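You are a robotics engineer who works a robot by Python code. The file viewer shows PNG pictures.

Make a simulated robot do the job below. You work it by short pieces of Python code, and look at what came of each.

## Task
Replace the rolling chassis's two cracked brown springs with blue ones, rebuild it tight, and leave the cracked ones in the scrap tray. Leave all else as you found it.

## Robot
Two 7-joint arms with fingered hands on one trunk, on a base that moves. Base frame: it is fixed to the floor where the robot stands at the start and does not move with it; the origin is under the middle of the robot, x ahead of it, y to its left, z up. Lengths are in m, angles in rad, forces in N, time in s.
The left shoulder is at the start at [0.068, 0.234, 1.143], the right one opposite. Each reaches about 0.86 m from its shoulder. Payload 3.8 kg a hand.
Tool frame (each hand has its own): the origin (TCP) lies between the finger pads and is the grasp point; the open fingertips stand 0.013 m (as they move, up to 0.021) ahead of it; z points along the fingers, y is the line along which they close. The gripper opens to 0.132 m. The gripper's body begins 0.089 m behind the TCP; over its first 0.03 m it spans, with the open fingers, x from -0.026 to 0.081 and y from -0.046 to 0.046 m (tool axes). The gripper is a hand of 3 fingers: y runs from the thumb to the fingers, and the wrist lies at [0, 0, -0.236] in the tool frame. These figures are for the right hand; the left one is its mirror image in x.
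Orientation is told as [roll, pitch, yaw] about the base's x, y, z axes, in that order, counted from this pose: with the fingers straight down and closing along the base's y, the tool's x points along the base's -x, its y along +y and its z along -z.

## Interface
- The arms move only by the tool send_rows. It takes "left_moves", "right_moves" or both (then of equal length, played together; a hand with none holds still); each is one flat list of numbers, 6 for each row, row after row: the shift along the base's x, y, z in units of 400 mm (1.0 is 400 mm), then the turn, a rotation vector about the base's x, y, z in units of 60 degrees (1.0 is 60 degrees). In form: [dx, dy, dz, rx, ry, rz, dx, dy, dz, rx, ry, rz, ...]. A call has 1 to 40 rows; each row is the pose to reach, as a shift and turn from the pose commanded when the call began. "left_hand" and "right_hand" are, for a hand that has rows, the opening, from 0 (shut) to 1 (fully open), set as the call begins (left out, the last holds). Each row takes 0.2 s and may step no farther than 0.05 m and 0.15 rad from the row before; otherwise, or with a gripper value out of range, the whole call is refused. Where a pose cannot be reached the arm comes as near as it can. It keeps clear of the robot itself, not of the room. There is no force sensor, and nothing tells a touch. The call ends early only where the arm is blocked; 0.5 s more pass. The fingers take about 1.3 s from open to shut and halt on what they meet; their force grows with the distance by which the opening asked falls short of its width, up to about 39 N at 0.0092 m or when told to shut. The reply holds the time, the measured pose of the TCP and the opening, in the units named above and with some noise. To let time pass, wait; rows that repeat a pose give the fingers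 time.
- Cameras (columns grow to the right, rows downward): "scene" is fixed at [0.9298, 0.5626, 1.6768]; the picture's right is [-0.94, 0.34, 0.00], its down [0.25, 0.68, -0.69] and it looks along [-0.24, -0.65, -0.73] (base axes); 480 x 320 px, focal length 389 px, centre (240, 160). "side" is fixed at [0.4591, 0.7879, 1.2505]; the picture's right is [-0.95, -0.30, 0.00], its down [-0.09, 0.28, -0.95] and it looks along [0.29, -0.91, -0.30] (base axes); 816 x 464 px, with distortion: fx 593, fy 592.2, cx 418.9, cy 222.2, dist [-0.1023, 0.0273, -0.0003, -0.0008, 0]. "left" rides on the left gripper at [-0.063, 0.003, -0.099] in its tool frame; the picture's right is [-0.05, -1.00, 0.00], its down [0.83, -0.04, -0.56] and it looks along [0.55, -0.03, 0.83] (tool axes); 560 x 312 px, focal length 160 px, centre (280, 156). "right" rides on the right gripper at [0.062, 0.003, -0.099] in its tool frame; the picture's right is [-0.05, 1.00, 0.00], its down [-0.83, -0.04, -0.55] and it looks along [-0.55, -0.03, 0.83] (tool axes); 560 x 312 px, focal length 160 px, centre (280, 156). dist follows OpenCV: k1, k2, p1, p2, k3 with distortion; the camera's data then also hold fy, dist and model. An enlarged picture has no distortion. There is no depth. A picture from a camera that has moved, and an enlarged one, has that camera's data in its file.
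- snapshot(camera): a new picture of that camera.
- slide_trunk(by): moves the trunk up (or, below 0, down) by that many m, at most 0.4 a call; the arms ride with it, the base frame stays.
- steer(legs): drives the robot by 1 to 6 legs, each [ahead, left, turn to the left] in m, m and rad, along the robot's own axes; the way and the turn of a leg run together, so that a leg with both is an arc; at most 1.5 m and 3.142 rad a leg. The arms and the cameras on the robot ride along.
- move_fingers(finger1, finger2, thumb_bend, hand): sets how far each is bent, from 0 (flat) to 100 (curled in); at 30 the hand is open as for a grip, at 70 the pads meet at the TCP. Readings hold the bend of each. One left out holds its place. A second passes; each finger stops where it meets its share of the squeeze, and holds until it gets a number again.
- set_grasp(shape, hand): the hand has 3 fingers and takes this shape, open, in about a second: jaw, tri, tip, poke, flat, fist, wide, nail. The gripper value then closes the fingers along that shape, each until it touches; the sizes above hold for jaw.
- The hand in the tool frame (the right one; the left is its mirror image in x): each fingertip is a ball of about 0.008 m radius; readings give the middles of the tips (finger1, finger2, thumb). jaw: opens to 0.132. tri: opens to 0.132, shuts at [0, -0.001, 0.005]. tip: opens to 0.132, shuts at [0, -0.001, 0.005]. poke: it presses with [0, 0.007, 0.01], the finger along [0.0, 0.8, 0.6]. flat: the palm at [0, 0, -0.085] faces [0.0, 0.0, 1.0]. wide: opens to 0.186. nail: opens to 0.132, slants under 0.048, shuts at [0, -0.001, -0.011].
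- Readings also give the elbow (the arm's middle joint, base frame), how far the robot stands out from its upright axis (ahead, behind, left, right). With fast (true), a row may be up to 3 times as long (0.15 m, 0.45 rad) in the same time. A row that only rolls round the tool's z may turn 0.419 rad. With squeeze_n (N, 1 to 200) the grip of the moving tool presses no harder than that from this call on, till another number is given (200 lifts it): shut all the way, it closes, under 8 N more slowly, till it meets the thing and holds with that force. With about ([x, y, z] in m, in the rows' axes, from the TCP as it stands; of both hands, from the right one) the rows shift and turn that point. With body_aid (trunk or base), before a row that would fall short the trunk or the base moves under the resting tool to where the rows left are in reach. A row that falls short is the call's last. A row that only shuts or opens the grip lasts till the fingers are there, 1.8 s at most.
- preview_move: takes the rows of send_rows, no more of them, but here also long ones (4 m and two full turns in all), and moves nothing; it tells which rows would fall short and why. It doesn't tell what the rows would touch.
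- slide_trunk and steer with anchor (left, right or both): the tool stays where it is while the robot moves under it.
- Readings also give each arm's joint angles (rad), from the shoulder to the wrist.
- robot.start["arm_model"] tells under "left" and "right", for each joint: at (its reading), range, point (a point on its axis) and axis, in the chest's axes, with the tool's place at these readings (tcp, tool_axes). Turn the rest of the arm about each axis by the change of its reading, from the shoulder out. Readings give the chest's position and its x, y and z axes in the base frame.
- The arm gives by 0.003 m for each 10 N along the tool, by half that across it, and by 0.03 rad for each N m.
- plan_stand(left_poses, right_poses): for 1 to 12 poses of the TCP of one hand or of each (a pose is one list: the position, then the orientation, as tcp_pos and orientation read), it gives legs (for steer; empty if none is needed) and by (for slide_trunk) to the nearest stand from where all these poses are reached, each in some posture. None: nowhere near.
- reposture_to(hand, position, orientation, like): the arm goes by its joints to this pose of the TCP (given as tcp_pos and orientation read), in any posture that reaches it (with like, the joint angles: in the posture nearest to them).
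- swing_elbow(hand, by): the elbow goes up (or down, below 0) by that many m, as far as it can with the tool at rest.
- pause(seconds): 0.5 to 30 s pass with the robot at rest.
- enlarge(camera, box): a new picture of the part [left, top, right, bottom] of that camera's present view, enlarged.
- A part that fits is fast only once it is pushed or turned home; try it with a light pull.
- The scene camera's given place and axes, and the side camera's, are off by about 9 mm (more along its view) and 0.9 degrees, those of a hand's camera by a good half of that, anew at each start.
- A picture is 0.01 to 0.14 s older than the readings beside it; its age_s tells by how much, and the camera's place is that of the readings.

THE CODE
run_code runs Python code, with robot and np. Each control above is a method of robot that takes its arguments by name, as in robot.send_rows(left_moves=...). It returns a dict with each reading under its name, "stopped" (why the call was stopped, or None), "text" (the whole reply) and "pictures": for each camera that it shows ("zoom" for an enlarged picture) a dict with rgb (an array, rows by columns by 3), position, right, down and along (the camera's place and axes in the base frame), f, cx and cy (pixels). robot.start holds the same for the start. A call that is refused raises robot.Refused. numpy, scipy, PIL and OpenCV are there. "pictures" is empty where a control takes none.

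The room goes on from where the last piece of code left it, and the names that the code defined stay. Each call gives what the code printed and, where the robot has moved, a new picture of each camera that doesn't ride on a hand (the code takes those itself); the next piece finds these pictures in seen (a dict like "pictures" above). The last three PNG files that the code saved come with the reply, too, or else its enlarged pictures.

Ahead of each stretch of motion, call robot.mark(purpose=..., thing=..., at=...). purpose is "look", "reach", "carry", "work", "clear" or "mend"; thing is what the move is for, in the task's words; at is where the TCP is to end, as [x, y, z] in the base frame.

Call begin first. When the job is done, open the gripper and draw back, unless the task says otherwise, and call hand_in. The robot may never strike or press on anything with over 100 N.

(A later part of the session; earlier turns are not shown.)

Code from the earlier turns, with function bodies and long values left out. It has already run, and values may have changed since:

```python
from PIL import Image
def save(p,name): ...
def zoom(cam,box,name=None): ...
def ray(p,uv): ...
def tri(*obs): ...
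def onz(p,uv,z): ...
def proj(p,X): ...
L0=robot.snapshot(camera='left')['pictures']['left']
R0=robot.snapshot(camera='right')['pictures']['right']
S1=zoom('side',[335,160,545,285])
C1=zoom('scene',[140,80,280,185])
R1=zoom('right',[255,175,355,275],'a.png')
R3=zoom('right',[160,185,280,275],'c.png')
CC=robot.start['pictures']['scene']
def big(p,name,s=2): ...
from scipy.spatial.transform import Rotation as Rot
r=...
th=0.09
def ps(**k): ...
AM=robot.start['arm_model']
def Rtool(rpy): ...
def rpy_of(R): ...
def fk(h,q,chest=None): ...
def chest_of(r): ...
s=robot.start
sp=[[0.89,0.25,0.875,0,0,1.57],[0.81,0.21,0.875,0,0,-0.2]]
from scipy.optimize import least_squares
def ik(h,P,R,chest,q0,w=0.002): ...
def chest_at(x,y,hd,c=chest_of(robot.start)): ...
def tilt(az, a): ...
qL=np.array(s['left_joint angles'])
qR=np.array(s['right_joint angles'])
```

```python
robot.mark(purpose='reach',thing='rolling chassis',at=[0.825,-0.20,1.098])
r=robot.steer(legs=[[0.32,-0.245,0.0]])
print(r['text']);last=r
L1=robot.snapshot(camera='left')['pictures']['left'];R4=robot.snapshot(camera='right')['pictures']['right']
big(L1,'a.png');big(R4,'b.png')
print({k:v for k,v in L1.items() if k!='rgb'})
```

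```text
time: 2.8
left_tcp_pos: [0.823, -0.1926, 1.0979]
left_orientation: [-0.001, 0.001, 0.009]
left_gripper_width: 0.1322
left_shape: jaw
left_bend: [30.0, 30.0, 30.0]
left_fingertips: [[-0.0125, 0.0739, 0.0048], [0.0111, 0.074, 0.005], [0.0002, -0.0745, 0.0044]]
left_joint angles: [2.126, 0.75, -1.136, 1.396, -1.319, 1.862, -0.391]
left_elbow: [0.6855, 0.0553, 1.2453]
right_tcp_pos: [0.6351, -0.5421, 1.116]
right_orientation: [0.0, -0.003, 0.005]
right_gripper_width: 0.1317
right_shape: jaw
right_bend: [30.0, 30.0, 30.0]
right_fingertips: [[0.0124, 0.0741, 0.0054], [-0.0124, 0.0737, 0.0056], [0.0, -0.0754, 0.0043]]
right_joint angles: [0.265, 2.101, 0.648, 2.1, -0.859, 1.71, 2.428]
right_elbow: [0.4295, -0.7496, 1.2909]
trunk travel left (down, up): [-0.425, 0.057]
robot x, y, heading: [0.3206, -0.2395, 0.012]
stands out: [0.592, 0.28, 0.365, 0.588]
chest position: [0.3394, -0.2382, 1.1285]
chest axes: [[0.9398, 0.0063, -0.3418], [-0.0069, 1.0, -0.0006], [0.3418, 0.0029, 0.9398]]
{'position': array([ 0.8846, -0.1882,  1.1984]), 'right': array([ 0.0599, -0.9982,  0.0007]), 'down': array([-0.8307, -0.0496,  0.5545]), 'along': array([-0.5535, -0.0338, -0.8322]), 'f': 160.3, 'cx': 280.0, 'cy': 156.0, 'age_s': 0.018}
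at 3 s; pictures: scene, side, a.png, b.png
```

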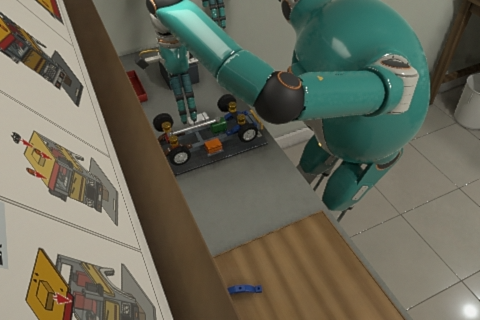

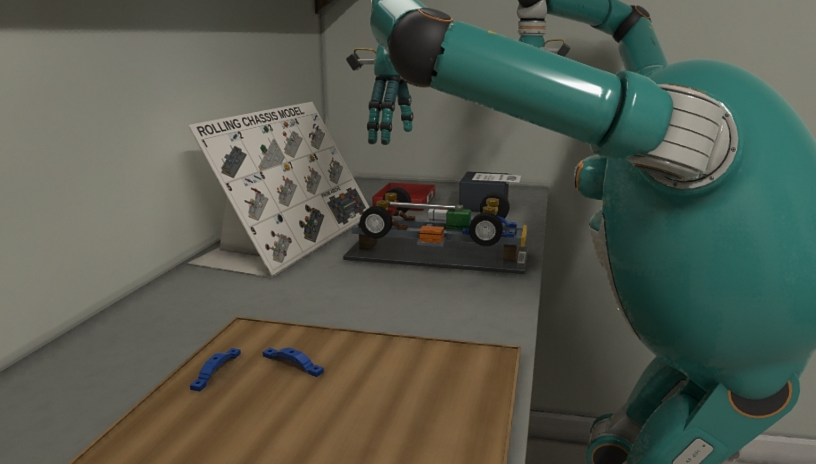

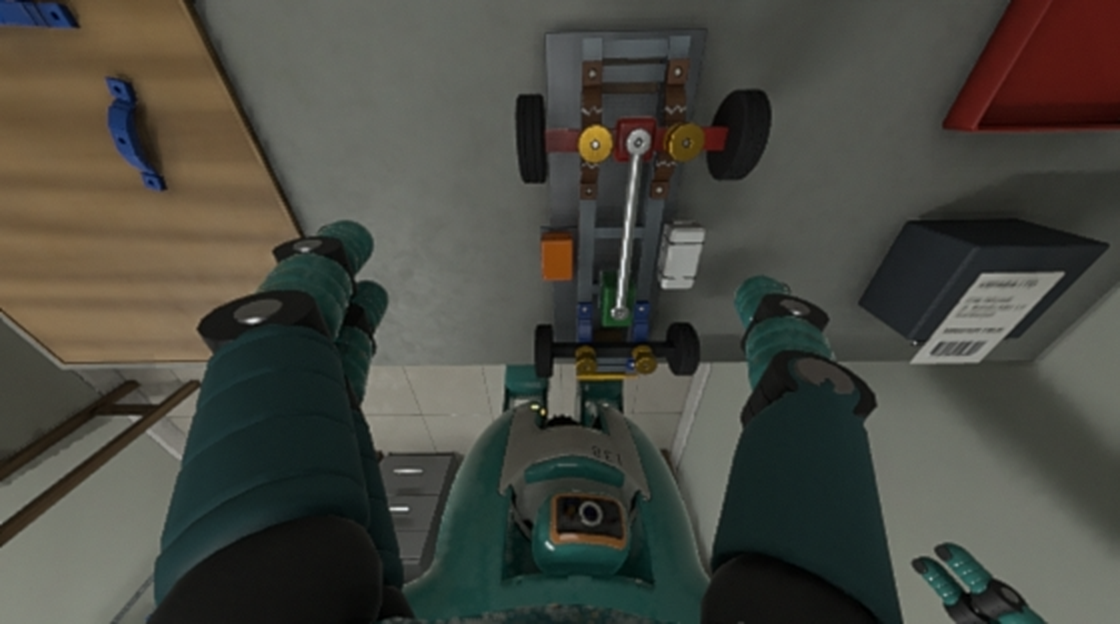

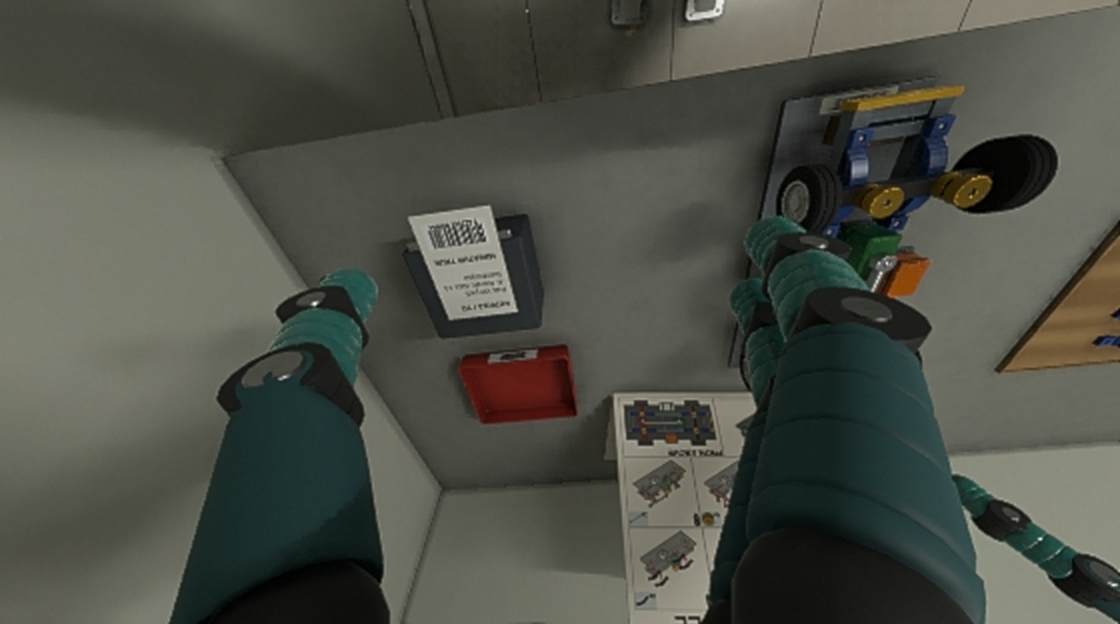

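```python
L1a=zoom('left',[250,20,390,110],'a.png');L1b=zoom('left',[255,110,365,195],'b.png');L1c=zoom('left',[272,40,366,92],'c.png')
for p in (L1a,L1b,L1c): print({k:v for k,v in p.items() if k!='rgb'})
```

```text
{'position': array([ 0.8846, -0.1882,  1.1984]), 'right': array([ 0.0599, -0.9982,  0.0007]), 'down': array([-0.8307, -0.0496,  0.5545]), 'along': array([-0.5535, -0.0338, -0.8322]), 'f': 555.8, 'cx': 141.3, 'cy': 471.5, 'age_s': 0.018}
{'position': array([ 0.8846, -0.1882,  1.1984]), 'right': array([ 0.0599, -0.9982,  0.0007]), 'down': array([-0.8307, -0.0496,  0.5545]), 'along': array([-0.5535, -0.0338, -0.8322]), 'f': 588.5, 'cx': 169.9, 'cy': 168.8, 'age_s': 0.018}
{'position': array([ 0.8846, -0.1882,  1.1984]), 'right': array([ 0.0599, -0.9982,  0.0007]), 'down': array([-0.8307, -0.0496,  0.5545]), 'along': array([-0.5535, -0.0338, -0.8322]), 'f': 955.2, 'cx': 47.7, 'cy': 692.2, 'age_s': 0.018}
at 3 s; pictures: a.png, b.png, c.png
```

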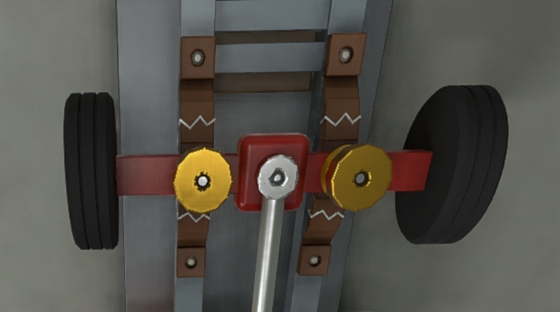

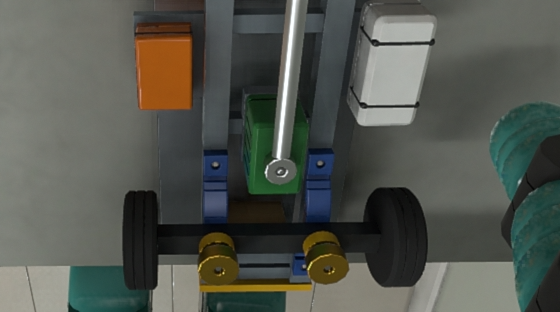

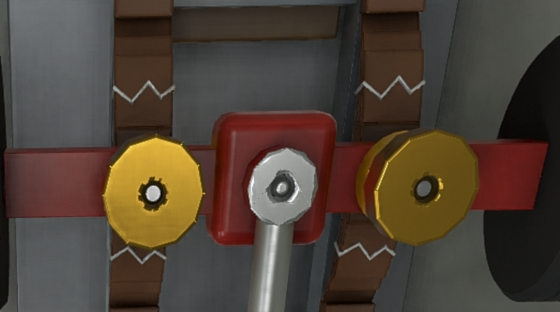

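```python
for i in range(4):
    r=robot.pause(seconds=0.5)
    pl=robot.snapshot(camera='left')['pictures']['left'];pr=robot.snapshot(camera='right')['pictures']['right']
    P,Rt,_=fk('left',r['left_joint angles'],chest_of(r))
    print(r['left_tcp_pos'],r['left_orientation'],P,rpy_of(Rt),'cam',pl['position'],pl['along'],pr['position'],r['chest position'],r['chest axes'][0],r['left_joint angles'],r['robot x, y, heading'])
last=r
print(R4['position'])
```

```text
[0.8243, -0.1915, 1.0983] [0.001, 0.001, 0.009] [ 0.824  -0.1933  1.0981] [-0.0022 -0.0006  0.0071] cam [ 0.8853 -0.1899  1.1981] [-0.5532 -0.033  -0.8324] [ 0.5745 -0.5393  1.2164] [0.3423, -0.2399, 1.1274] [0.9395, 0.0064, -0.3424] [2.126, 0.75, -1.136, 1.396, -1.319, 1.861, -0.391] [0.3209, -0.2397, 0.012]
[0.8245, -0.1917, 1.0983] [0.001, 0.001, 0.009] [ 0.8242 -0.1934  1.098 ] [-0.0021 -0.0004  0.0071] cam [ 0.8855 -0.19    1.198 ] [-0.5533 -0.0329 -0.8324] [ 0.5747 -0.5395  1.2163] [0.3425, -0.24, 1.1274] [0.9395, 0.0064, -0.3425] [2.126, 0.75, -1.136, 1.396, -1.319, 1.861, -0.391] [0.321, -0.2398, 0.012]
[0.8245, -0.1917, 1.0983] [0.001, 0.001, 0.009] [ 0.8242 -0.1934  1.098 ] [-0.0021 -0.0004  0.0071] cam [ 0.8855 -0.19    1.198 ] [-0.5533 -0.0329 -0.8324] [ 0.5748 -0.5395  1.2163] [0.3425, -0.24, 1.1274] [0.9395, 0.0064, -0.3425] [2.126, 0.75, -1.136, 1.396, -1.319, 1.861, -0.391] [0.321, -0.2398, 0.012]
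[0.8245, -0.1917, 1.0983] [0.001, 0.001, 0.009] [ 0.8242 -0.1934  1.098 ] [-0.0021 -0.0004  0.0071] cam [ 0.8855 -0.1901  1.198 ] [-0.5533 -0.0329 -0.8324] [ 0.5748 -0.5395  1.2163] [0.3425, -0.24, 1.1274] [0.9395, 0.0064, -0.3425] [2.126, 0.75, -1.136, 1.396, -1.319, 1.861, -0.391] [0.321, -0.2398, 0.012]
[ 0.5735 -0.5396  1.2165]
at 5 s; pictures: scene, side
```

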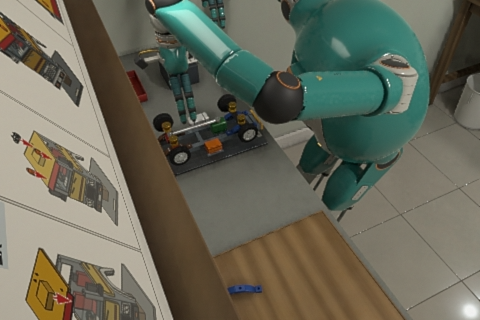

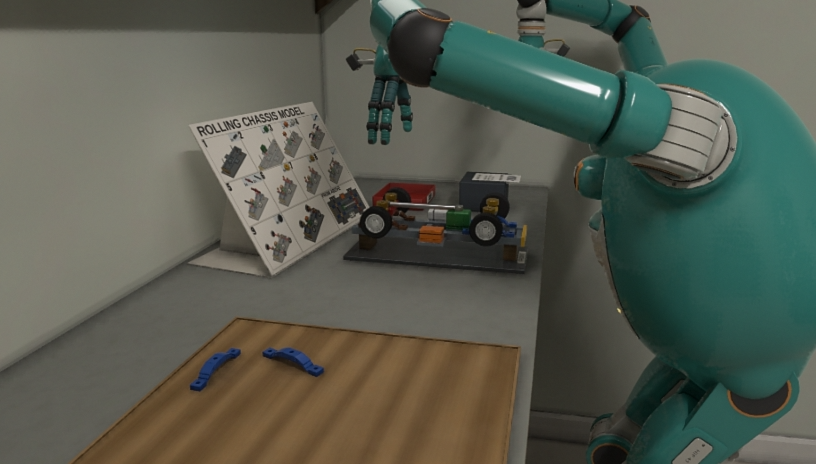

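```python
R5=zoom('right',[375,35,535,150],'a.png')
R6=zoom('right',[215,160,305,220],'b.png')
L2=zoom('left',[0,0,110,100],'c.png')
```

```text
at 5 s; pictures: a.png, b.png, c.png
```

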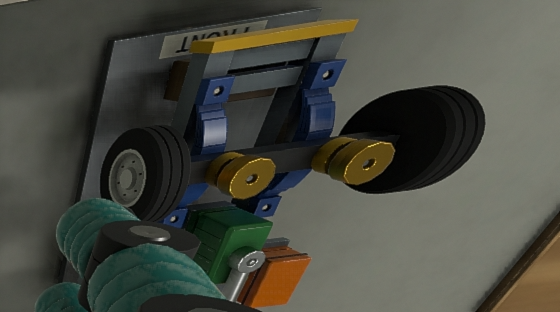

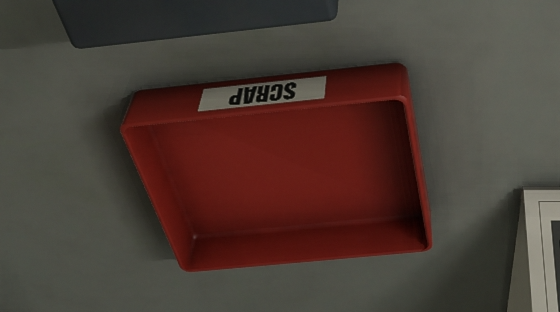

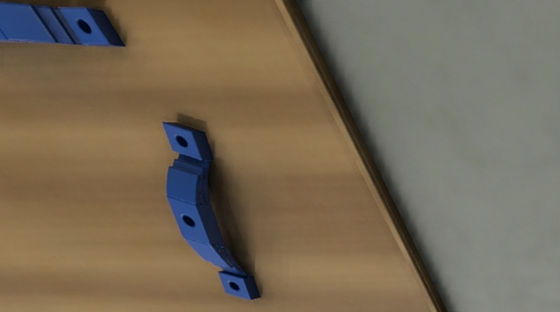

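```python
L3=zoom('left',[130,100,224,170],'a.png')
L4=zoom('left',[340,125,434,185],'b.png')
zoom('right',[305,220,380,300],'c.png');
```

```text
at 5 s; pictures: a.png, b.png, c.png
```

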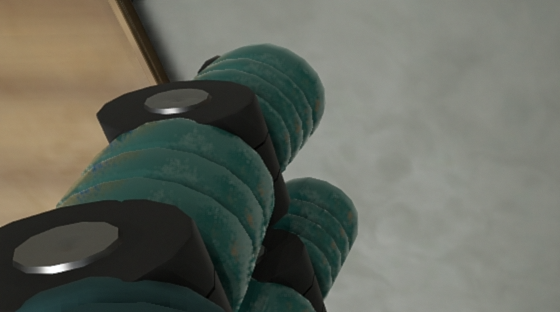

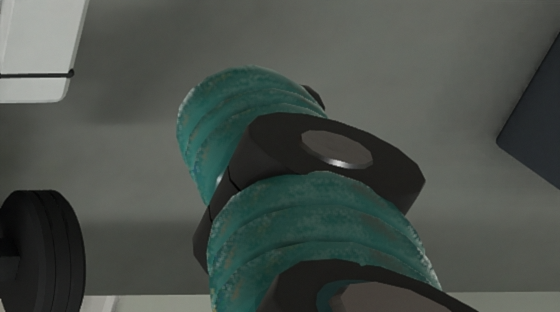

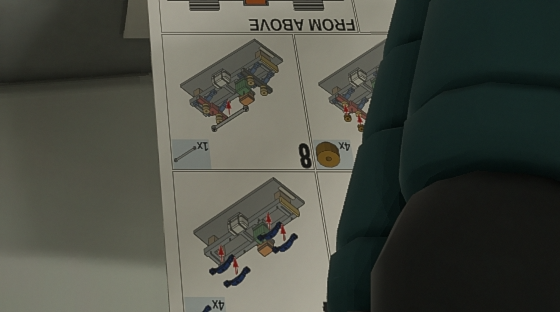

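```python
S3=zoom('side',[180,330,340,400]);S4=zoom('side',[350,178,450,250])
OBS=[]  # (cam, shot, pic, name, uv, sigma_px)
def add(cam,shot,p,d,sg=1.0):
    q={k:v for k,v in p.items() if k!='rgb'}
    for n,uv in d.items(): OBS.append((cam,shot,q,n,np.array(uv,float),sg))
add('side','S',S1,dict(capRL=(197,153),capRR=(228,125),capFL=(586,174),capFR=(599,145),shF=(476,169),RLb=(272,240),RRb=(300,208),FLa=(664,265),FRa=(673,231),FLb=(503,255),plFL=(716,404),plRL=(54,353)),1.2)
add('side','S',S3,dict(n2a=(94,321),n2m=(186,195),n2b=(277,157),n1a=(464,154),n1m=(573,157),n1b=(694,240)),1.2)
add('side','S',S4,dict(capRL=(297,152),capRR=(350,102),shF=(782,179),RLb=(429,303),RRb=(477,246),trFarL=(232,120),trFarR=(343,30),trNearR=(632,43),trNearL=(560,140)),2)
add('scene','C',C1,dict(capRL=(128,177),capRR=(107,136),capFL=(335,111),capFR=(308,74),shF=(264,119),shR=(120,163),RLb=(177,200),FLb=(297,160),FRa=(347,99)),1.0)
add('scene','C',CC,dict(n1m=(721/3,864/3),n1b=(776/3,865/3)),0.7)
add('right','R0',R1,dict(capRL=(314,259),capRR=(259,262),capFL=(310,155),capFR=(239,160),shF=(278,187),shR=(286,258),FRa=(233,89),FLa=(300,83),plFL=(326,7),plFR=(191,20)),1.0)
add('right','R0',R3,dict(trNearR=(177,205),trFarL=(344,249),trFarR=(219,258)),2.5)
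add('right','R5',R5,dict(capFR=(252,178),capFL=(370,162),shF=(252,261),FRa=(218,90),FLa=(328,74),FRb=(173,218),FLb=(266,207),plFR=(111,39)),1.0)
add('right','R5',R6,dict(trNearR=(121,127),trNearL=(410,97),trFarL=(431,250),trFarR=(183,271)),3)
add('left','L1',L1c,dict(capRL=(153,191.5),capRR=(426.5,187.5),shR=(283,187)),1.0)
add('left','L1',L1a,dict(RLa=(197,57),RRa=(346,54),RLb=(190,262),RRb=(315,260)),1.0)
add('left','L1',L1b,dict(shF=(280,171),capFL=(218,271),capFR=(328,271),FLb=(215,165),FRb=(321,163)),1.0)
add('left','L2',L2,dict(n1a=(182,141),n1m=(188,220),n1b=(234,286),n2b=(84,26)),1.0)
CAL={c:np.zeros(6) for c in ('side','scene','left','right')}
def fixcam(p,c6,s6=None):
    R=np.array([p['right'],p['down'],p['along']]).T
    u,_,vt=np.linalg.svd(R);R=u@vt
    pos=np.array(p['position'])+R@c6[:3];R=R@Rot.from_rotvec(c6[3:]).as_matrix()
    if s6 is not None: pos=pos+s6[:3];R=Rot.from_rotvec(s6[3:]).as_matrix()@R
    q=dict(p);q.update(position=pos,right=R[:,0],down=R[:,1],along=R[:,2]);return q
def cal(cam,p): return fixcam(p,CAL[cam])
EXTRA=[]
LM={};SH={}
def ba(verbose=True):
    global LM,SH
    names=sorted({o[3] for o in OBS});shots=sorted({o[1] for o in OBS if o[0] in('left','right')});cams=list(CAL)
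    X0=[]
    for n in names:
        ob=[(cal(o[0],o[2]),o[4]) for o in OBS if o[3]==n];ns=len({o[1] for o in OBS if o[3]==n})
        X0.append(LM[n] if n in LM else (tri(*ob)[0] if ns>1 else onz(*ob[0],ZP.get(n,0.9))))
    x0=np.r_[np.concatenate([CAL[c] for c in cams]),np.zeros(6*len(shots)),np.ravel(X0)]
    def un(x):
        C={c:x[6*i:6*i+6] for i,c in enumerate(cams)};S={s_:x[24+6*i:30+6*i] for i,s_ in enumerate(shots)}
        X=dict(zip(names,x[24+6*len(shots):].reshape(-1,3)));return C,S,X
    def f(x):
        C,S,X=un(x);r=[];cache={}
        for cam,shot,p,n,uv,sg in OBS:
            if id(p) not in cache: cache[id(p)]=fixcam(p,C[cam],S.get(shot))
            r+=list((proj(cache[id(p)],X[n])-uv)/sg)
        for c in cams:
            k=1 if c in('side','scene') else 0.55
            r+=list(C[c]/(k*np.array([.005,.005,.008,.009,.009,.009])))
        for s_ in shots: r+=list(S[s_]/np.array([.0008]*3+[.0015]*3))
        for n in ZP:
            if n in X: r.append((X[n][2]-ZP[n])/0.05)
        for e in EXTRA: r+=list(np.atleast_1d(e(C,X)))
        return np.array(r)
    sol=least_squares(f,x0,x_scale=0.001,loss='soft_l1',f_scale=2.0)
    C,SH,LM=un(sol.x);CAL.update(C)
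    if verbose:
        res=sol.fun[:2*len(OBS)].reshape(-1,2)
        print('rms',res.std(),[(o[1],o[3],r_.round(1)) for o,r_ in zip(OBS,res) if abs(r_).max()>2.2])
        for c in cams: print(c,CAL[c])
        print({k:v.round(4) for k,v in SH.items()})
ZP=dict(RLa=0.91,RRa=0.91,n2a=0.865,n2m=0.88,plRL=0.86)
def same(*ns,sg=0.0004): return lambda C,X:[(X[n][2]-X[ns[0]][2])/sg for n in ns[1:]]
EXTRA=[same('capRL','capRR','capFL','capFR'),same('RLa','RRa','RLb','RRb','FLa','FRa','FLb','FRb'),same('shF','shR'),same('n1a','n1b','n2a','n2b'),same('n1m','n2m'),same('plFL','plFR','plRL')]
ba()
for n in LM: print(n,LM[n])
```

```text
rms 0.5971137530832875 [('R0', 'capRL', array([0.5, 2.8])), ('R0', 'capRR', array([-0.2,  3.3])), ('R0', 'shR', array([-0.5, -2.4]))]
side [ 0.0012  0.0032 -0.0028  0.0074 -0.0048  0.0035]
scene [-0.0045  0.0012 -0.0021 -0.0027 -0.015   0.0109]
left [ 0.0011  0.0041  0.0016 -0.0033  0.003  -0.0093]
right [ 0.001   0.0016  0.0047 -0.009  -0.006   0.0029]
{'L1': array([-0.0001, -0.0001,  0.0001,  0.    ,  0.0002,  0.0005]), 'L2': array([-0.0001,  0.    ,  0.    ,  0.0001,  0.0001,  0.0002]), 'R0': array([ 0.0001,  0.0002,  0.0003, -0.0003, -0.0014,  0.0006]), 'R5': array([ 0.0001, -0.0001, -0.0003,  0.0001,  0.0007, -0.0011])}
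FLa [ 0.616  -0.2352  0.9179]
FLb [ 0.6961 -0.2279  0.9178]
FRa [ 0.6212 -0.295   0.9178]
FRb [ 0.7012 -0.2883  0.9177]
RLa [ 0.8957 -0.2107  0.9178]
RLb [ 0.816  -0.2173  0.9178]
RRa [ 0.9008 -0.2708  0.9178]
RRb [ 0.8212 -0.2777  0.9179]
capFL [ 0.6556 -0.2315  0.9624]
capFR [ 0.6607 -0.2918  0.9623]
capRL [ 0.8559 -0.2143  0.9621]
capRR [ 0.8611 -0.2743  0.9621]
n1a [0.8586 0.1942 0.862 ]
n1b [0.7803 0.2145 0.8619]
n1m [0.8196 0.2044 0.8732]
n2a [0.9001 0.2907 0.862 ]
n2b [0.9051 0.2103 0.862 ]
n2m [0.9025 0.2504 0.8732]
plFL [ 0.5825 -0.2039  0.8585]
plFR [ 0.5945 -0.3327  0.8583]
plRL [ 0.9237 -0.1759  0.8585]
shF [ 0.7182 -0.2559  0.954 ]
shR [ 0.8582 -0.2444  0.9543]
trFarL [ 1.0088 -0.5324  0.882 ]
trFarR [ 1.0222 -0.6914  0.8821]
trNearL [ 0.8777 -0.542   0.8819]
trNearR [ 0.8952 -0.7007  0.8825]
at 5 s; pictures: 065_zoom.png, 066_zoom.png
```

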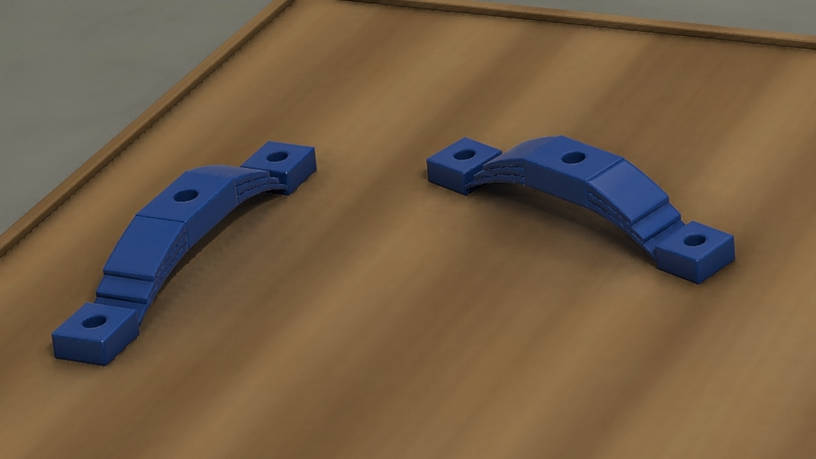

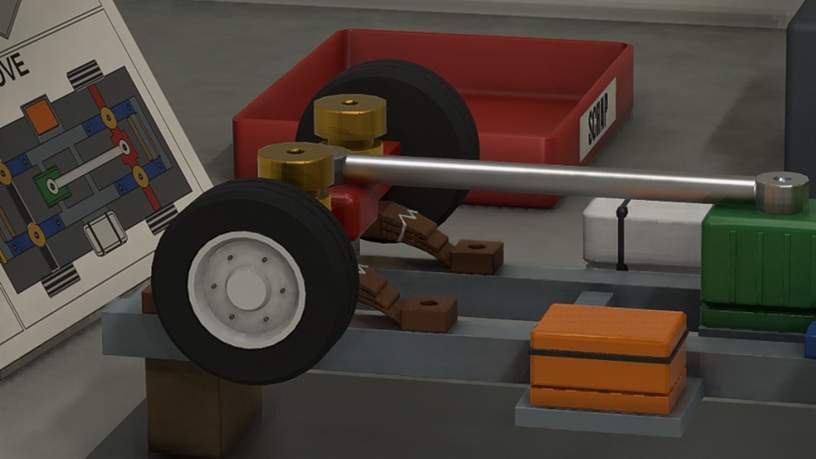

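```python
SSn=cal('side',seen['side'])
def ony(p,uv,y):
    o,d=ray(p,uv);return o+d*(y-o[1])/d[1]
print('knee',ony(SSn,(586,447),-0.14),'head',ony(SSn,(574,175),-0.24),'belly',ony(SSn,(618,310),-0.24))
qn=np.array([1.9,0.55,-1.28,1.3,-1.5,1.6,0])
for st in [(0.3205,-0.24,0.007),(0.35,-0.27,-0.1),(0.35,-0.26,-0.2),(0.37,-0.26,-0.2),(0.37,-0.28,-0.15)]:
    ch=chest_at(*st);print(st)
    for n,h,P,R in [('sprRup','left',[0.861,-0.274,1.0],Rtool([0,0,th])),('far','left',[0.9025,0.25,0.87],Rtool([0,0,1.63])),
        ('tray35','left',[0.93,-0.575,0.875],tilt(-0.87,0.6)@Rtool([0,0,0.1])),('tray45','left',[0.93,-0.575,0.875],tilt(-0.87,0.8)@Rtool([0,0,0.1])),('tray55','left',[0.93,-0.6,0.875],tilt(-0.87,0.96)@Rtool([0,0,0.1])),('axle','right',[0.858,-0.244,1.0],Rtool([0,0,th+1.57]))]:
        best=min([ik(h,np.array(P),R,ch,np.r_[qn[:6],a]) for a in (-1.5,1.0)],key=lambda t:t[1]+t[2])
        print('  ',n,best[0].round(2),round(best[1],4),round(best[2],3),fk(h,best[0],ch)[2][3])
for tl in (0.5,0.7):
  ps(left_poses=[[0.861,-0.274,0.92,0,0,th],[0.9025,0.25,0.87,0,0,1.63],[0.93,-0.575,0.875]+list(rpy_of(tilt(-0.87,tl)@Rtool([0,0,0.1])))],right_poses=[[0.858,-0.244,0.94,0,0,th+1.57]])
```

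```text
knee [ 0.4447 -0.14    0.5555] head [ 0.5097 -0.24    1.0303] belly [ 0.4135 -0.24    0.787 ]
(0.3205, -0.24, 0.007)
   sprRup [ 2.07  0.49 -1.28  1.15 -1.42  1.67 -0.36] 0.0 0.0 [ 0.706  -0.0206  1.2015]
   far [ 1.56  1.27 -1.27  0.99 -1.45  1.45  0.11] 0.0 0.0 [0.6054 0.2368 1.138 ]
   tray35 [ 2.   -0.31 -1.42  0.19 -1.51  0.79 -0.56] 0.0259 0.049 [ 0.6124 -0.2353  1.1024]
   tray45 [ 1.93 -0.32 -1.34  0.2  -1.64  0.61 -0.55] 0.0024 0.003 [ 0.6127 -0.232   1.0877]
   tray55 [ 1.89 -0.35 -1.39  0.2  -1.71  0.41 -0.46] 0.0022 0.002 [ 0.6053 -0.2351  1.0723]
   axle [ 2.01  0.62 -1.23  1.31 -1.44  1.7   1.06] 0.0 0.0 [ 0.7098 -0.5003  1.1942]
(0.35, -0.27, -0.1)
   sprRup [ 1.94  0.76 -1.16  1.54 -1.45  1.73 -0.16] 0.0 0.0 [0.7599 0.0027 1.185 ]
   far [ 1.46  1.58 -1.34  1.2  -1.32  1.34  0.1 ] 0.0 0.0 [0.6101 0.2336 1.1668]
   tray35 [ 1.84  0.04 -1.23  0.82 -2.    0.97 -0.15] 0.0 0.0 [ 0.7203 -0.2013  1.0886]
   tray45 [ 1.9   0.19 -1.54  1.09 -2.12  0.69  0.27] 0.0 0.0 [ 0.7406 -0.1661  1.1103]
   tray55 [ 1.85  0.15 -1.56  1.09 -2.44  0.6   0.53] 0.0 0.0 [ 0.7354 -0.1731  1.0927]
   axle [ 2.07  0.42 -1.23  1.23 -1.44  1.69  1.08] 0.0 0.0 [ 0.7146 -0.5034  1.1965]
(0.35, -0.26, -0.2)
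   sprRup [ 1.9   0.87 -1.14  1.63 -1.44  1.73 -0.08] 0.0 0.0 [0.7811 0.0094 1.1841]
   far [ 1.46  1.75 -1.48  1.32 -1.23  1.25  0.12] 0.0 0.0 [0.6161 0.2387 1.1916]
   tray35 [ 1.9   0.2  -1.45  0.96 -1.87  0.89  0.03] 0.0 0.0 [ 0.7512 -0.1925  1.1165]
   tray45 [ 1.87  0.3  -1.53  1.19 -2.2   0.74  0.38] 0.0 0.0 [ 0.7653 -0.1606  1.1121]
   tray55 [ 1.82  0.26 -1.54  1.19 -2.51  0.67  0.61] 0.0 0.0 [ 0.7599 -0.1678  1.0919]
   axle [ 2.1   0.3  -1.23  1.11 -1.45  1.69  0.98] 0.0 0.0 [ 0.6902 -0.4884  1.197 ]
(0.37, -0.26, -0.2)
   sprRup [ 1.89  0.89 -1.13  1.71 -1.42  1.73 -0.02] 0.0 0.0 [0.8003 0.0141 1.1836]
   far [ 1.49  1.82 -1.54  1.41 -1.23  1.21  0.14] 0.0 0.0 [0.6192 0.245  1.2019]
   tray35 [ 1.91  0.23 -1.47  1.07 -1.92  0.91  0.13] 0.0 0.0 [ 0.7746 -0.1864  1.1201]
   tray45 [ 1.87  0.32 -1.53  1.28 -2.26  0.78  0.46] 0.0 0.0 [ 0.7866 -0.1574  1.1125]
   tray55 [ 1.82  0.27 -1.54  1.27 -2.56  0.73  0.67] 0.0 0.0 [ 0.781  -0.1651  1.0912]
   axle [ 2.09  0.34 -1.23  1.22 -1.44  1.69  1.06] 0.0 0.0 [ 0.7104 -0.5012  1.1977]
(0.37, -0.28, -0.15)
   sprRup [ 1.9   0.87 -1.13  1.7  -1.43  1.74 -0.06] 0.0 0.0 [0.7871 0.0109 1.1833]
   far [ 1.46  1.73 -1.46  1.31 -1.25  1.26  0.09] 0.0 0.0 [0.6158 0.2295 1.1889]
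   tray35 [ 1.91  0.22 -1.46  1.09 -1.92  0.91  0.11] 0.0 0.0 [ 0.7698 -0.1875  1.1197]
   tray45 [ 1.87  0.31 -1.53  1.3  -2.25  0.77  0.43] 0.0 0.0 [ 0.7805 -0.158   1.1118]
   tray55 [ 1.81  0.27 -1.53  1.29 -2.56  0.72  0.64] 0.0 0.0 [ 0.7753 -0.1651  1.0894]
   axle [ 2.09  0.35 -1.23  1.23 -1.44  1.69  1.1 ] 0.0 0.0 [ 0.7222 -0.5076  1.1978]
legs: None
by: None
legs: None
by: None
at 5 s; pictures: scene, side
```

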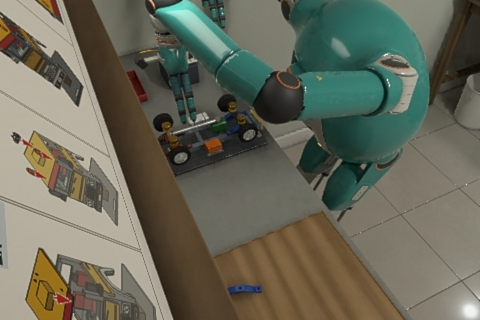

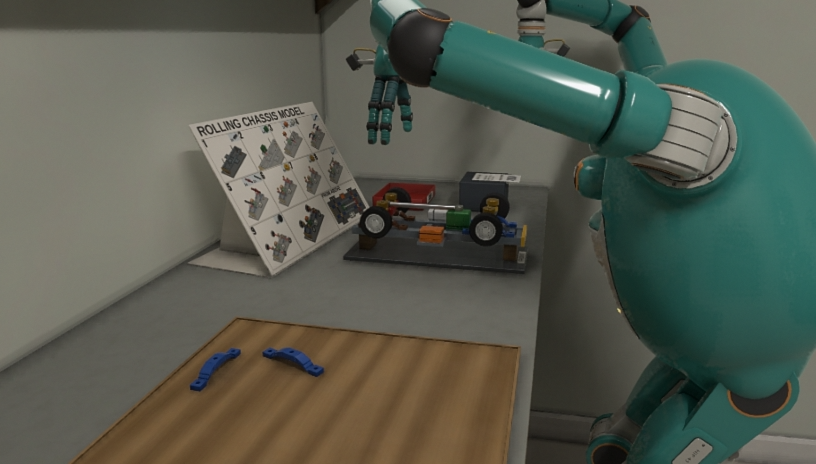

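```python
R4c=cal('right',R4)
print('wall',onz(R4c,(111,78.5),0.851),onz(R4c,(221.5,244),0.851))
print('box',[onz(R4c,np.array(a)/2,0.92) for a in [(403,248),(440,337),(520,330),(528,214)]])
# nominal mount in tool frame, from the readings
def mount(p,P,R):
    Rc=np.array([p['right'],p['down'],p['along']]).T
    return R.T@(p['position']-P),R.T@Rc
print(mount(L0,np.array(s['left_tcp_pos']),Rtool(s['left_orientation'])))
print(mount(L3,np.array(last['left_tcp_pos']),Rtool(last['left_orientation'])))
print(mount(R0,np.array(s['right_tcp_pos']),Rtool(s['right_orientation'])))
print(robot.start['pictures'].keys())
from PIL import ImageDraw
MNT={'left':(np.array([-0.063,0.003,-0.099]),Rot.from_matrix(mount(L0,np.zeros(3),Rtool([-0.0005,-0.0005,0.0005]))[1]).as_matrix()),
     'right':(np.array([0.062,0.003,-0.099]),Rot.from_matrix(mount(R0,np.zeros(3),Rtool([0,-0.001,-0.001]))[1]).as_matrix())}
def toolcam(h,p,c=True):
    t,R=MNT[h];q=dict(p);q.update(position=t,right=R[:,0],down=R[:,1],along=R[:,2])
    return cal(h,q) if c else q
def ballpts(q,c,r=0.008):
    d=np.array(c)-q['position'];D=np.linalg.norm(d);d/=D;a=np.cross(d,[0,0,1.]);a/=np.linalg.norm(a);b=np.cross(d,a);al=np.arcsin(r/D)
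    t=np.linspace(0,2*np.pi,60)[:,None]
    return proj(q,q['position']+np.cos(al)*d+np.sin(al)*(np.cos(t)*a+np.sin(t)*b))
def draw(p,polys,name,s_=2):
    im=Image.fromarray(np.asarray(p['rgb']).astype(np.uint8));im=im.resize((im.width*s_,im.height*s_),Image.BICUBIC);d=ImageDraw.Draw(im)
    for pts,col in polys:
        pts=np.atleast_2d(pts)*s_
        if len(pts)==1:
            x,y=pts[0];d.line([(x-6,y),(x+6,y)],fill=col);d.line([(x,y-6),(x,y+6)],fill=col)
        else: d.line([tuple(a) for a in pts],fill=col)
    im.save(name)
for p,n in ((L3,'a.png'),(L4,'b.png')):
    draw(p,[(ballpts(toolcam('left',p,c),t),col) for t in last['left_fingertips'] for c,col in ((True,'red'),(False,'yellow'))],n)
```

```text
wall [ 0.613  -0.8923  0.851 ] [ 1.276 -0.833  0.851]
box [array([ 0.6937, -0.6998,  0.92  ]), array([ 0.8051, -0.6928,  0.92  ]), array([ 0.7994, -0.5978,  0.92  ]), array([ 0.6667, -0.5742,  0.92  ])]
(array([-0.0608,  0.0023, -0.0978]), array([[-0.0521,  0.8295,  0.556 ],
       [-0.9987, -0.0438, -0.0284],
       [ 0.0009, -0.5567,  0.8307]]))
(array([-0.0609,  0.0012, -0.0998]), array([[-0.0521,  0.8318,  0.5527],
       [-0.9987, -0.0435, -0.0288],
       [ 0.0001, -0.5535,  0.8329]]))
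(array([ 0.0621,  0.0019, -0.1008]), array([[-0.0498, -0.8315, -0.5531],
       [ 0.9988, -0.0418, -0.0269],
       [-0.0008, -0.5538,  0.8326]]))
dict_keys(['scene', 'right', 'left', 'side'])
at 5 s; pictures: a.png, b.png
```

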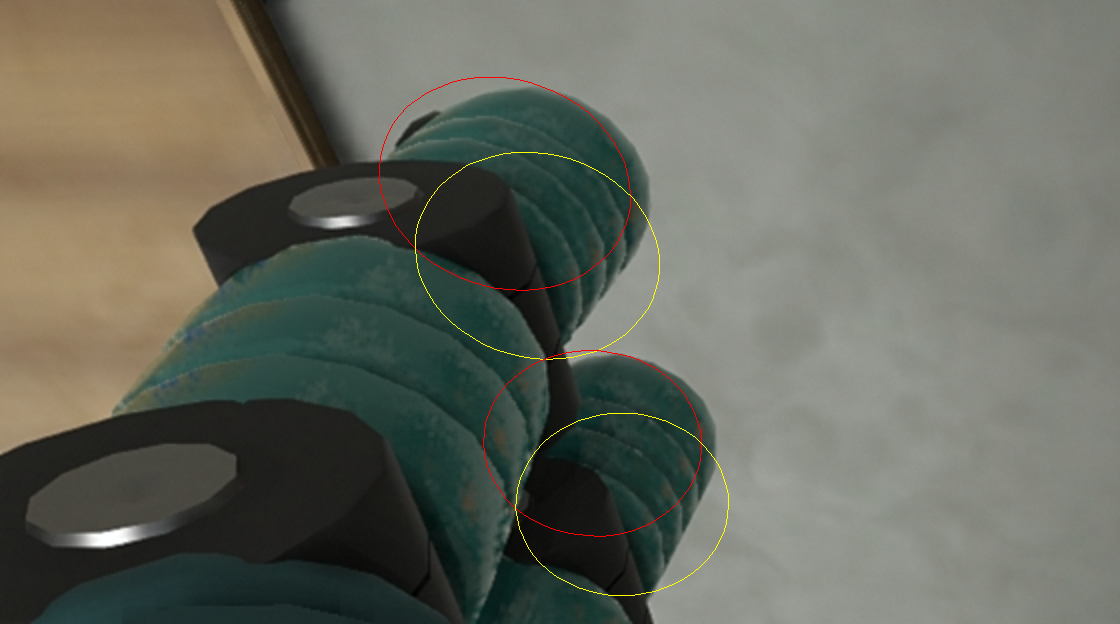

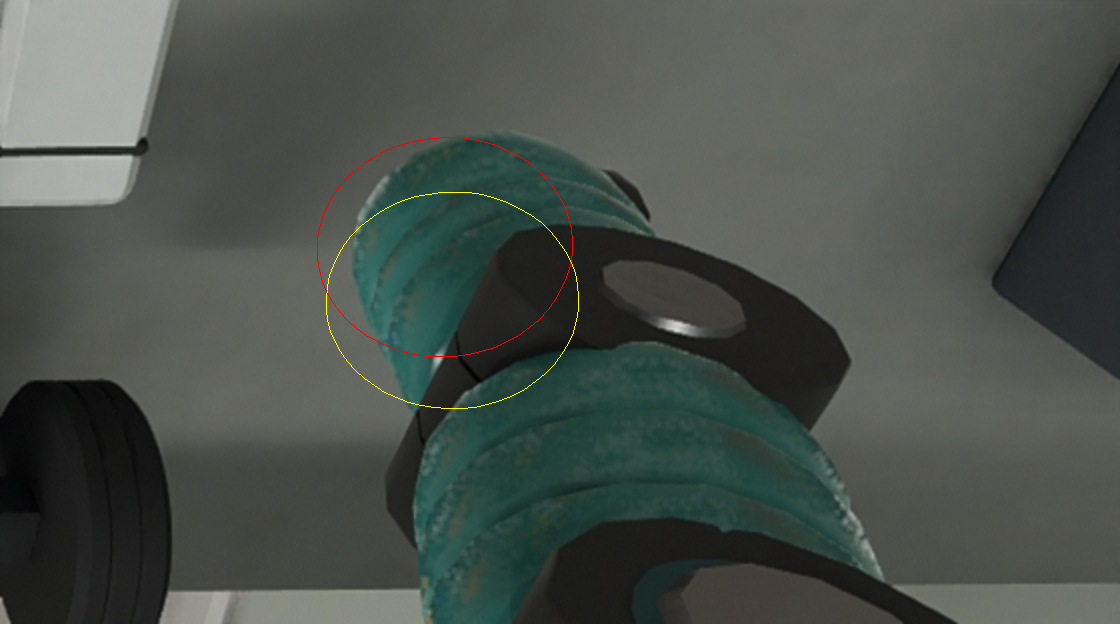

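```python
def tipcon(h,p,items,sg=0.0007):
    q0=toolcam(h,{k:v for k,v in p.items() if k!='rgb'},False)
    def e(C,X):
        q=fixcam(q0,C[h]);r=[]
        for c,uvs in items:
            for uv in uvs:
                o,d=ray(q,uv);v=np.array(c)-o;r.append((np.linalg.norm(v-d*(v@d))-0.008)/sg/np.sqrt(len(uvs)/2))
        return r
    return e
EXTRA.append(tipcon('left',L3,[([-0.012,0.074,0.005],[(265,44),(305,58),(325,97)]),([0.012,0.074,0.005],[(315,179),(345,190),(358,222)])]))
EXTRA.append(tipcon('left',L4,[([0,-0.075,0.004],[(245,65),(200,82),(177,130)])]))
ba()
for n in ('capRL','capRR','shF','shR','RLb'): print(n,LM[n])
robot.mark(purpose='reach',thing='rolling chassis',at=[0.865,-0.29,1.098])
r=robot.steer(legs=[[0.04,-0.015,-0.155]])
r=robot.pause(seconds=0.7)
print(r['text']);last=r
L5=robot.snapshot(camera='left')['pictures']['left']
big(L5,'a.png')
def zat(cam,X,w,name=None,s_=None):
    p=robot.snapshot(camera=cam)['pictures'][cam] if s_ is None else s_
    u,v=proj(cal(cam,p),X);H,W=p['rgb'].shape[:2];hh=w*H/W
    l=min(max(u-w/2,0),W-w);t=min(max(v-hh/2,0),H-hh)
    return zoom(cam,[int(round(l)),int(round(t)),int(round(l+w)),int(round(t+hh))],name)
L5a=zat('left',LM['shR'],140,'b.png');L5b=zat('left',LM['shF']+[-0.02,0,0],140,'c.png')
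```

```text
rms 0.5996251916533599 [('R0', 'capRL', array([0.5, 2.8])), ('R0', 'capRR', array([-0.2,  3.3])), ('R0', 'shR', array([-0.6, -2.4]))]
side [ 0.0012  0.0034 -0.0037  0.0071 -0.0048  0.0035]
scene [-0.0042  0.0015 -0.0025 -0.0033 -0.0145  0.0107]
left [-0.0005  0.0044  0.002  -0.0033  0.0028 -0.0092]
right [ 0.0022  0.0013  0.0046 -0.0088 -0.0054  0.003 ]
{'L1': array([-0.0001, -0.0002,  0.0001, -0.    ,  0.0002,  0.0006]), 'L2': array([-0.0001, -0.    ,  0.    ,  0.    ,  0.0001,  0.0002]), 'R0': array([ 0.0001,  0.0002,  0.0003, -0.0004, -0.0015,  0.0006]), 'R5': array([ 0.0001, -0.0001, -0.0004,  0.0001,  0.0008, -0.0011])}
capRL [ 0.8555 -0.2128  0.9621]
capRR [ 0.8606 -0.2728  0.962 ]
shF [ 0.7178 -0.2544  0.954 ]
shR [ 0.8577 -0.2429  0.9542]
RLb [ 0.8155 -0.2158  0.9178]
time: 7.7
left_tcp_pos: [0.8259, -0.1958, 1.0981]
left_orientation: [0.0, -0.001, 0.001]
left_gripper_width: 0.1322
left_shape: jaw
left_bend: [30.0, 30.0, 30.0]
left_fingertips: [[-0.0125, 0.0739, 0.0048], [0.0111, 0.074, 0.005], [0.0002, -0.0745, 0.0044]]
left_joint angles: [2.126, 0.75, -1.136, 1.396, -1.319, 1.861, -0.391]
left_elbow: [0.6949, 0.0544, 1.2397]
right_tcp_pos: [0.6372, -0.5451, 1.1159]
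right_orientation: [0.0, -0.004, -0.002]
right_gripper_width: 0.1317
right_shape: jaw
right_bend: [30.0, 30.0, 30.0]
right_fingertips: [[0.0124, 0.0741, 0.0054], [-0.0124, 0.0737, 0.0056], [0.0, -0.0754, 0.0043]]
right_joint angles: [0.265, 2.101, 0.648, 2.1, -0.859, 1.71, 2.428]
right_elbow: [0.4268, -0.7521, 1.2886]
trunk travel left (down, up): [-0.425, 0.057]
robot x, y, heading: [0.3241, -0.2391, -0.002]
stands out: [0.593, 0.28, 0.364, 0.589]
chest position: [0.3448, -0.2404, 1.1288]
chest axes: [[0.9395, -0.0001, -0.3425], [0.0001, 1.0, 0.0], [0.3425, 0.0, 0.9395]]
at 8 s; pictures: scene, side, a.png, b.png, c.png
```

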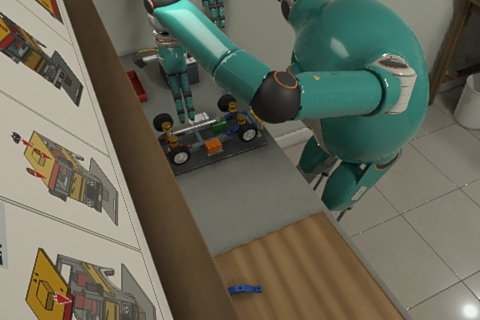

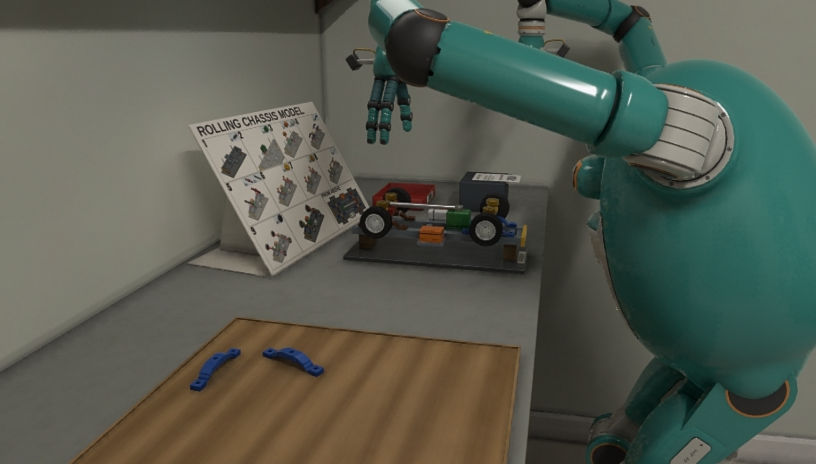

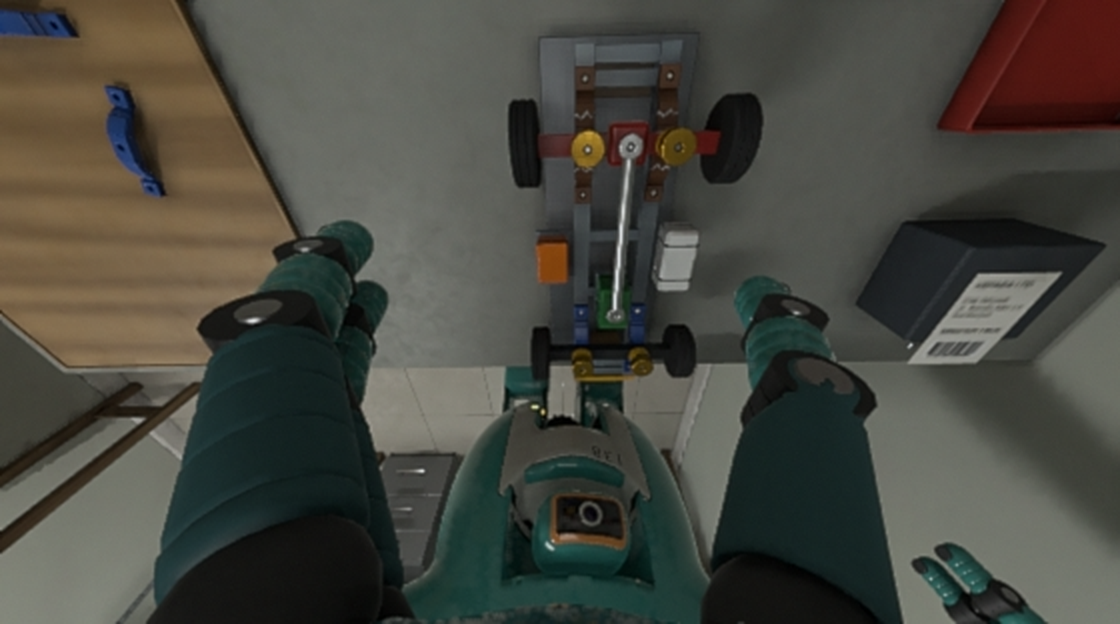

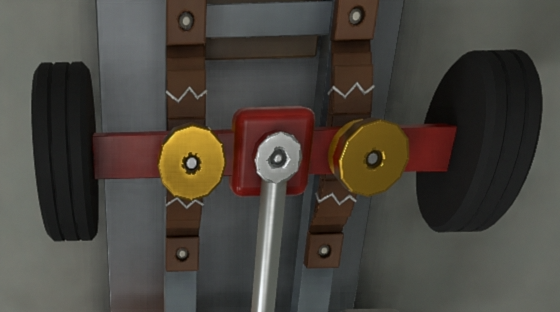

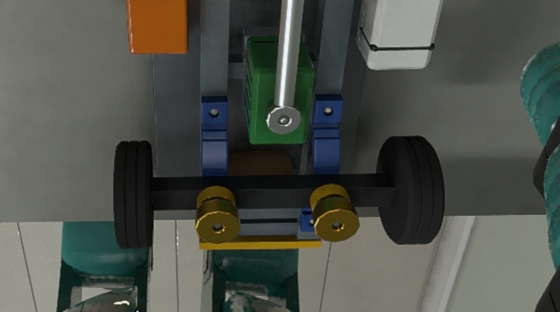

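```python
def trayp(tl,P=(0.925,-0.575,0.875),yaw=0.1): return list(P)+list(rpy_of(tilt(-0.85,tl)@Rtool([0,0,yaw])))
A_=[[0.861,-0.274,0.92,0,0,th],[0.9025,0.25,0.87,0,0,1.63]]
for tl in (0.5,0.7,0.9,1.05):
    print(tl);ps(left_poses=A_+[trayp(tl)],right_poses=[[0.858,-0.244,0.94,0,0,th+1.57]]);ps(left_poses=A_+[trayp(tl)])
ps(left_poses=A_,right_poses=[[0.858,-0.244,0.94,0,0,th+1.57],[0.858,-0.244,0.99,0,0,th+1.57]])
CMD={'left':[np.array([0.8258,-0.1962,1.0983]),Rtool([0,0,0.0])],'right':[np.array([0.6372,-0.5451,1.1159]),Rtool([0,0,0.0])]}
def row(h,P,R):
    P0,R0_=CMD[h];return list((np.array(P)-P0)/0.4)+list(Rot.from_matrix(R@R0_.T).as_rotvec()/(np.pi/3))
for tl in (0.7,0.9):
    print(robot.preview_move(left_moves=row('left',[0.86,-0.274,1.02],Rtool([0,0,th]))+row('left',[0.925,-0.575,0.875],tilt(-0.85,tl)@Rtool([0,0,0.1])))['text'])
```

```text
0.5
legs: None
by: None
legs: [[-0.075, 0.075, 0.0], [0.0, 0.0, -1.047]]
by: -0.1
0.7
legs: None
by: None
legs: [[-0.075, 0.075, 0.0], [0.0, 0.0, -1.047]]
by: 0.0
0.9
legs: None
by: None
legs: [[-0.075, 0.15, 0.0], [0.0, 0.0, -1.047]]
by: -0.1
1.05
legs: None
by: None
legs: [[-0.075, 0.15, 0.0], [0.0, 0.0, -1.047]]
by: -0.1
legs: None
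by: None
left hand would fall short: row 2 (row 2: the arm is stretched; short by 0.026 m and 0.052 rad; the last pose is in reach with the trunk moved by -0.05 m; with body_aid the robot looks for a place from which the rows are in reach)
left fingertips at the last pose, as now bent (base frame): [[0.94, -0.512, 0.837], [0.918, -0.517, 0.828], [0.925, -0.641, 0.911]]
every row is in reach
left fingertips at the last pose, as now bent (base frame): [[0.946, -0.518, 0.83], [0.925, -0.525, 0.819], [0.92, -0.635, 0.92]]
at 8 s; pictures: scene, side
```

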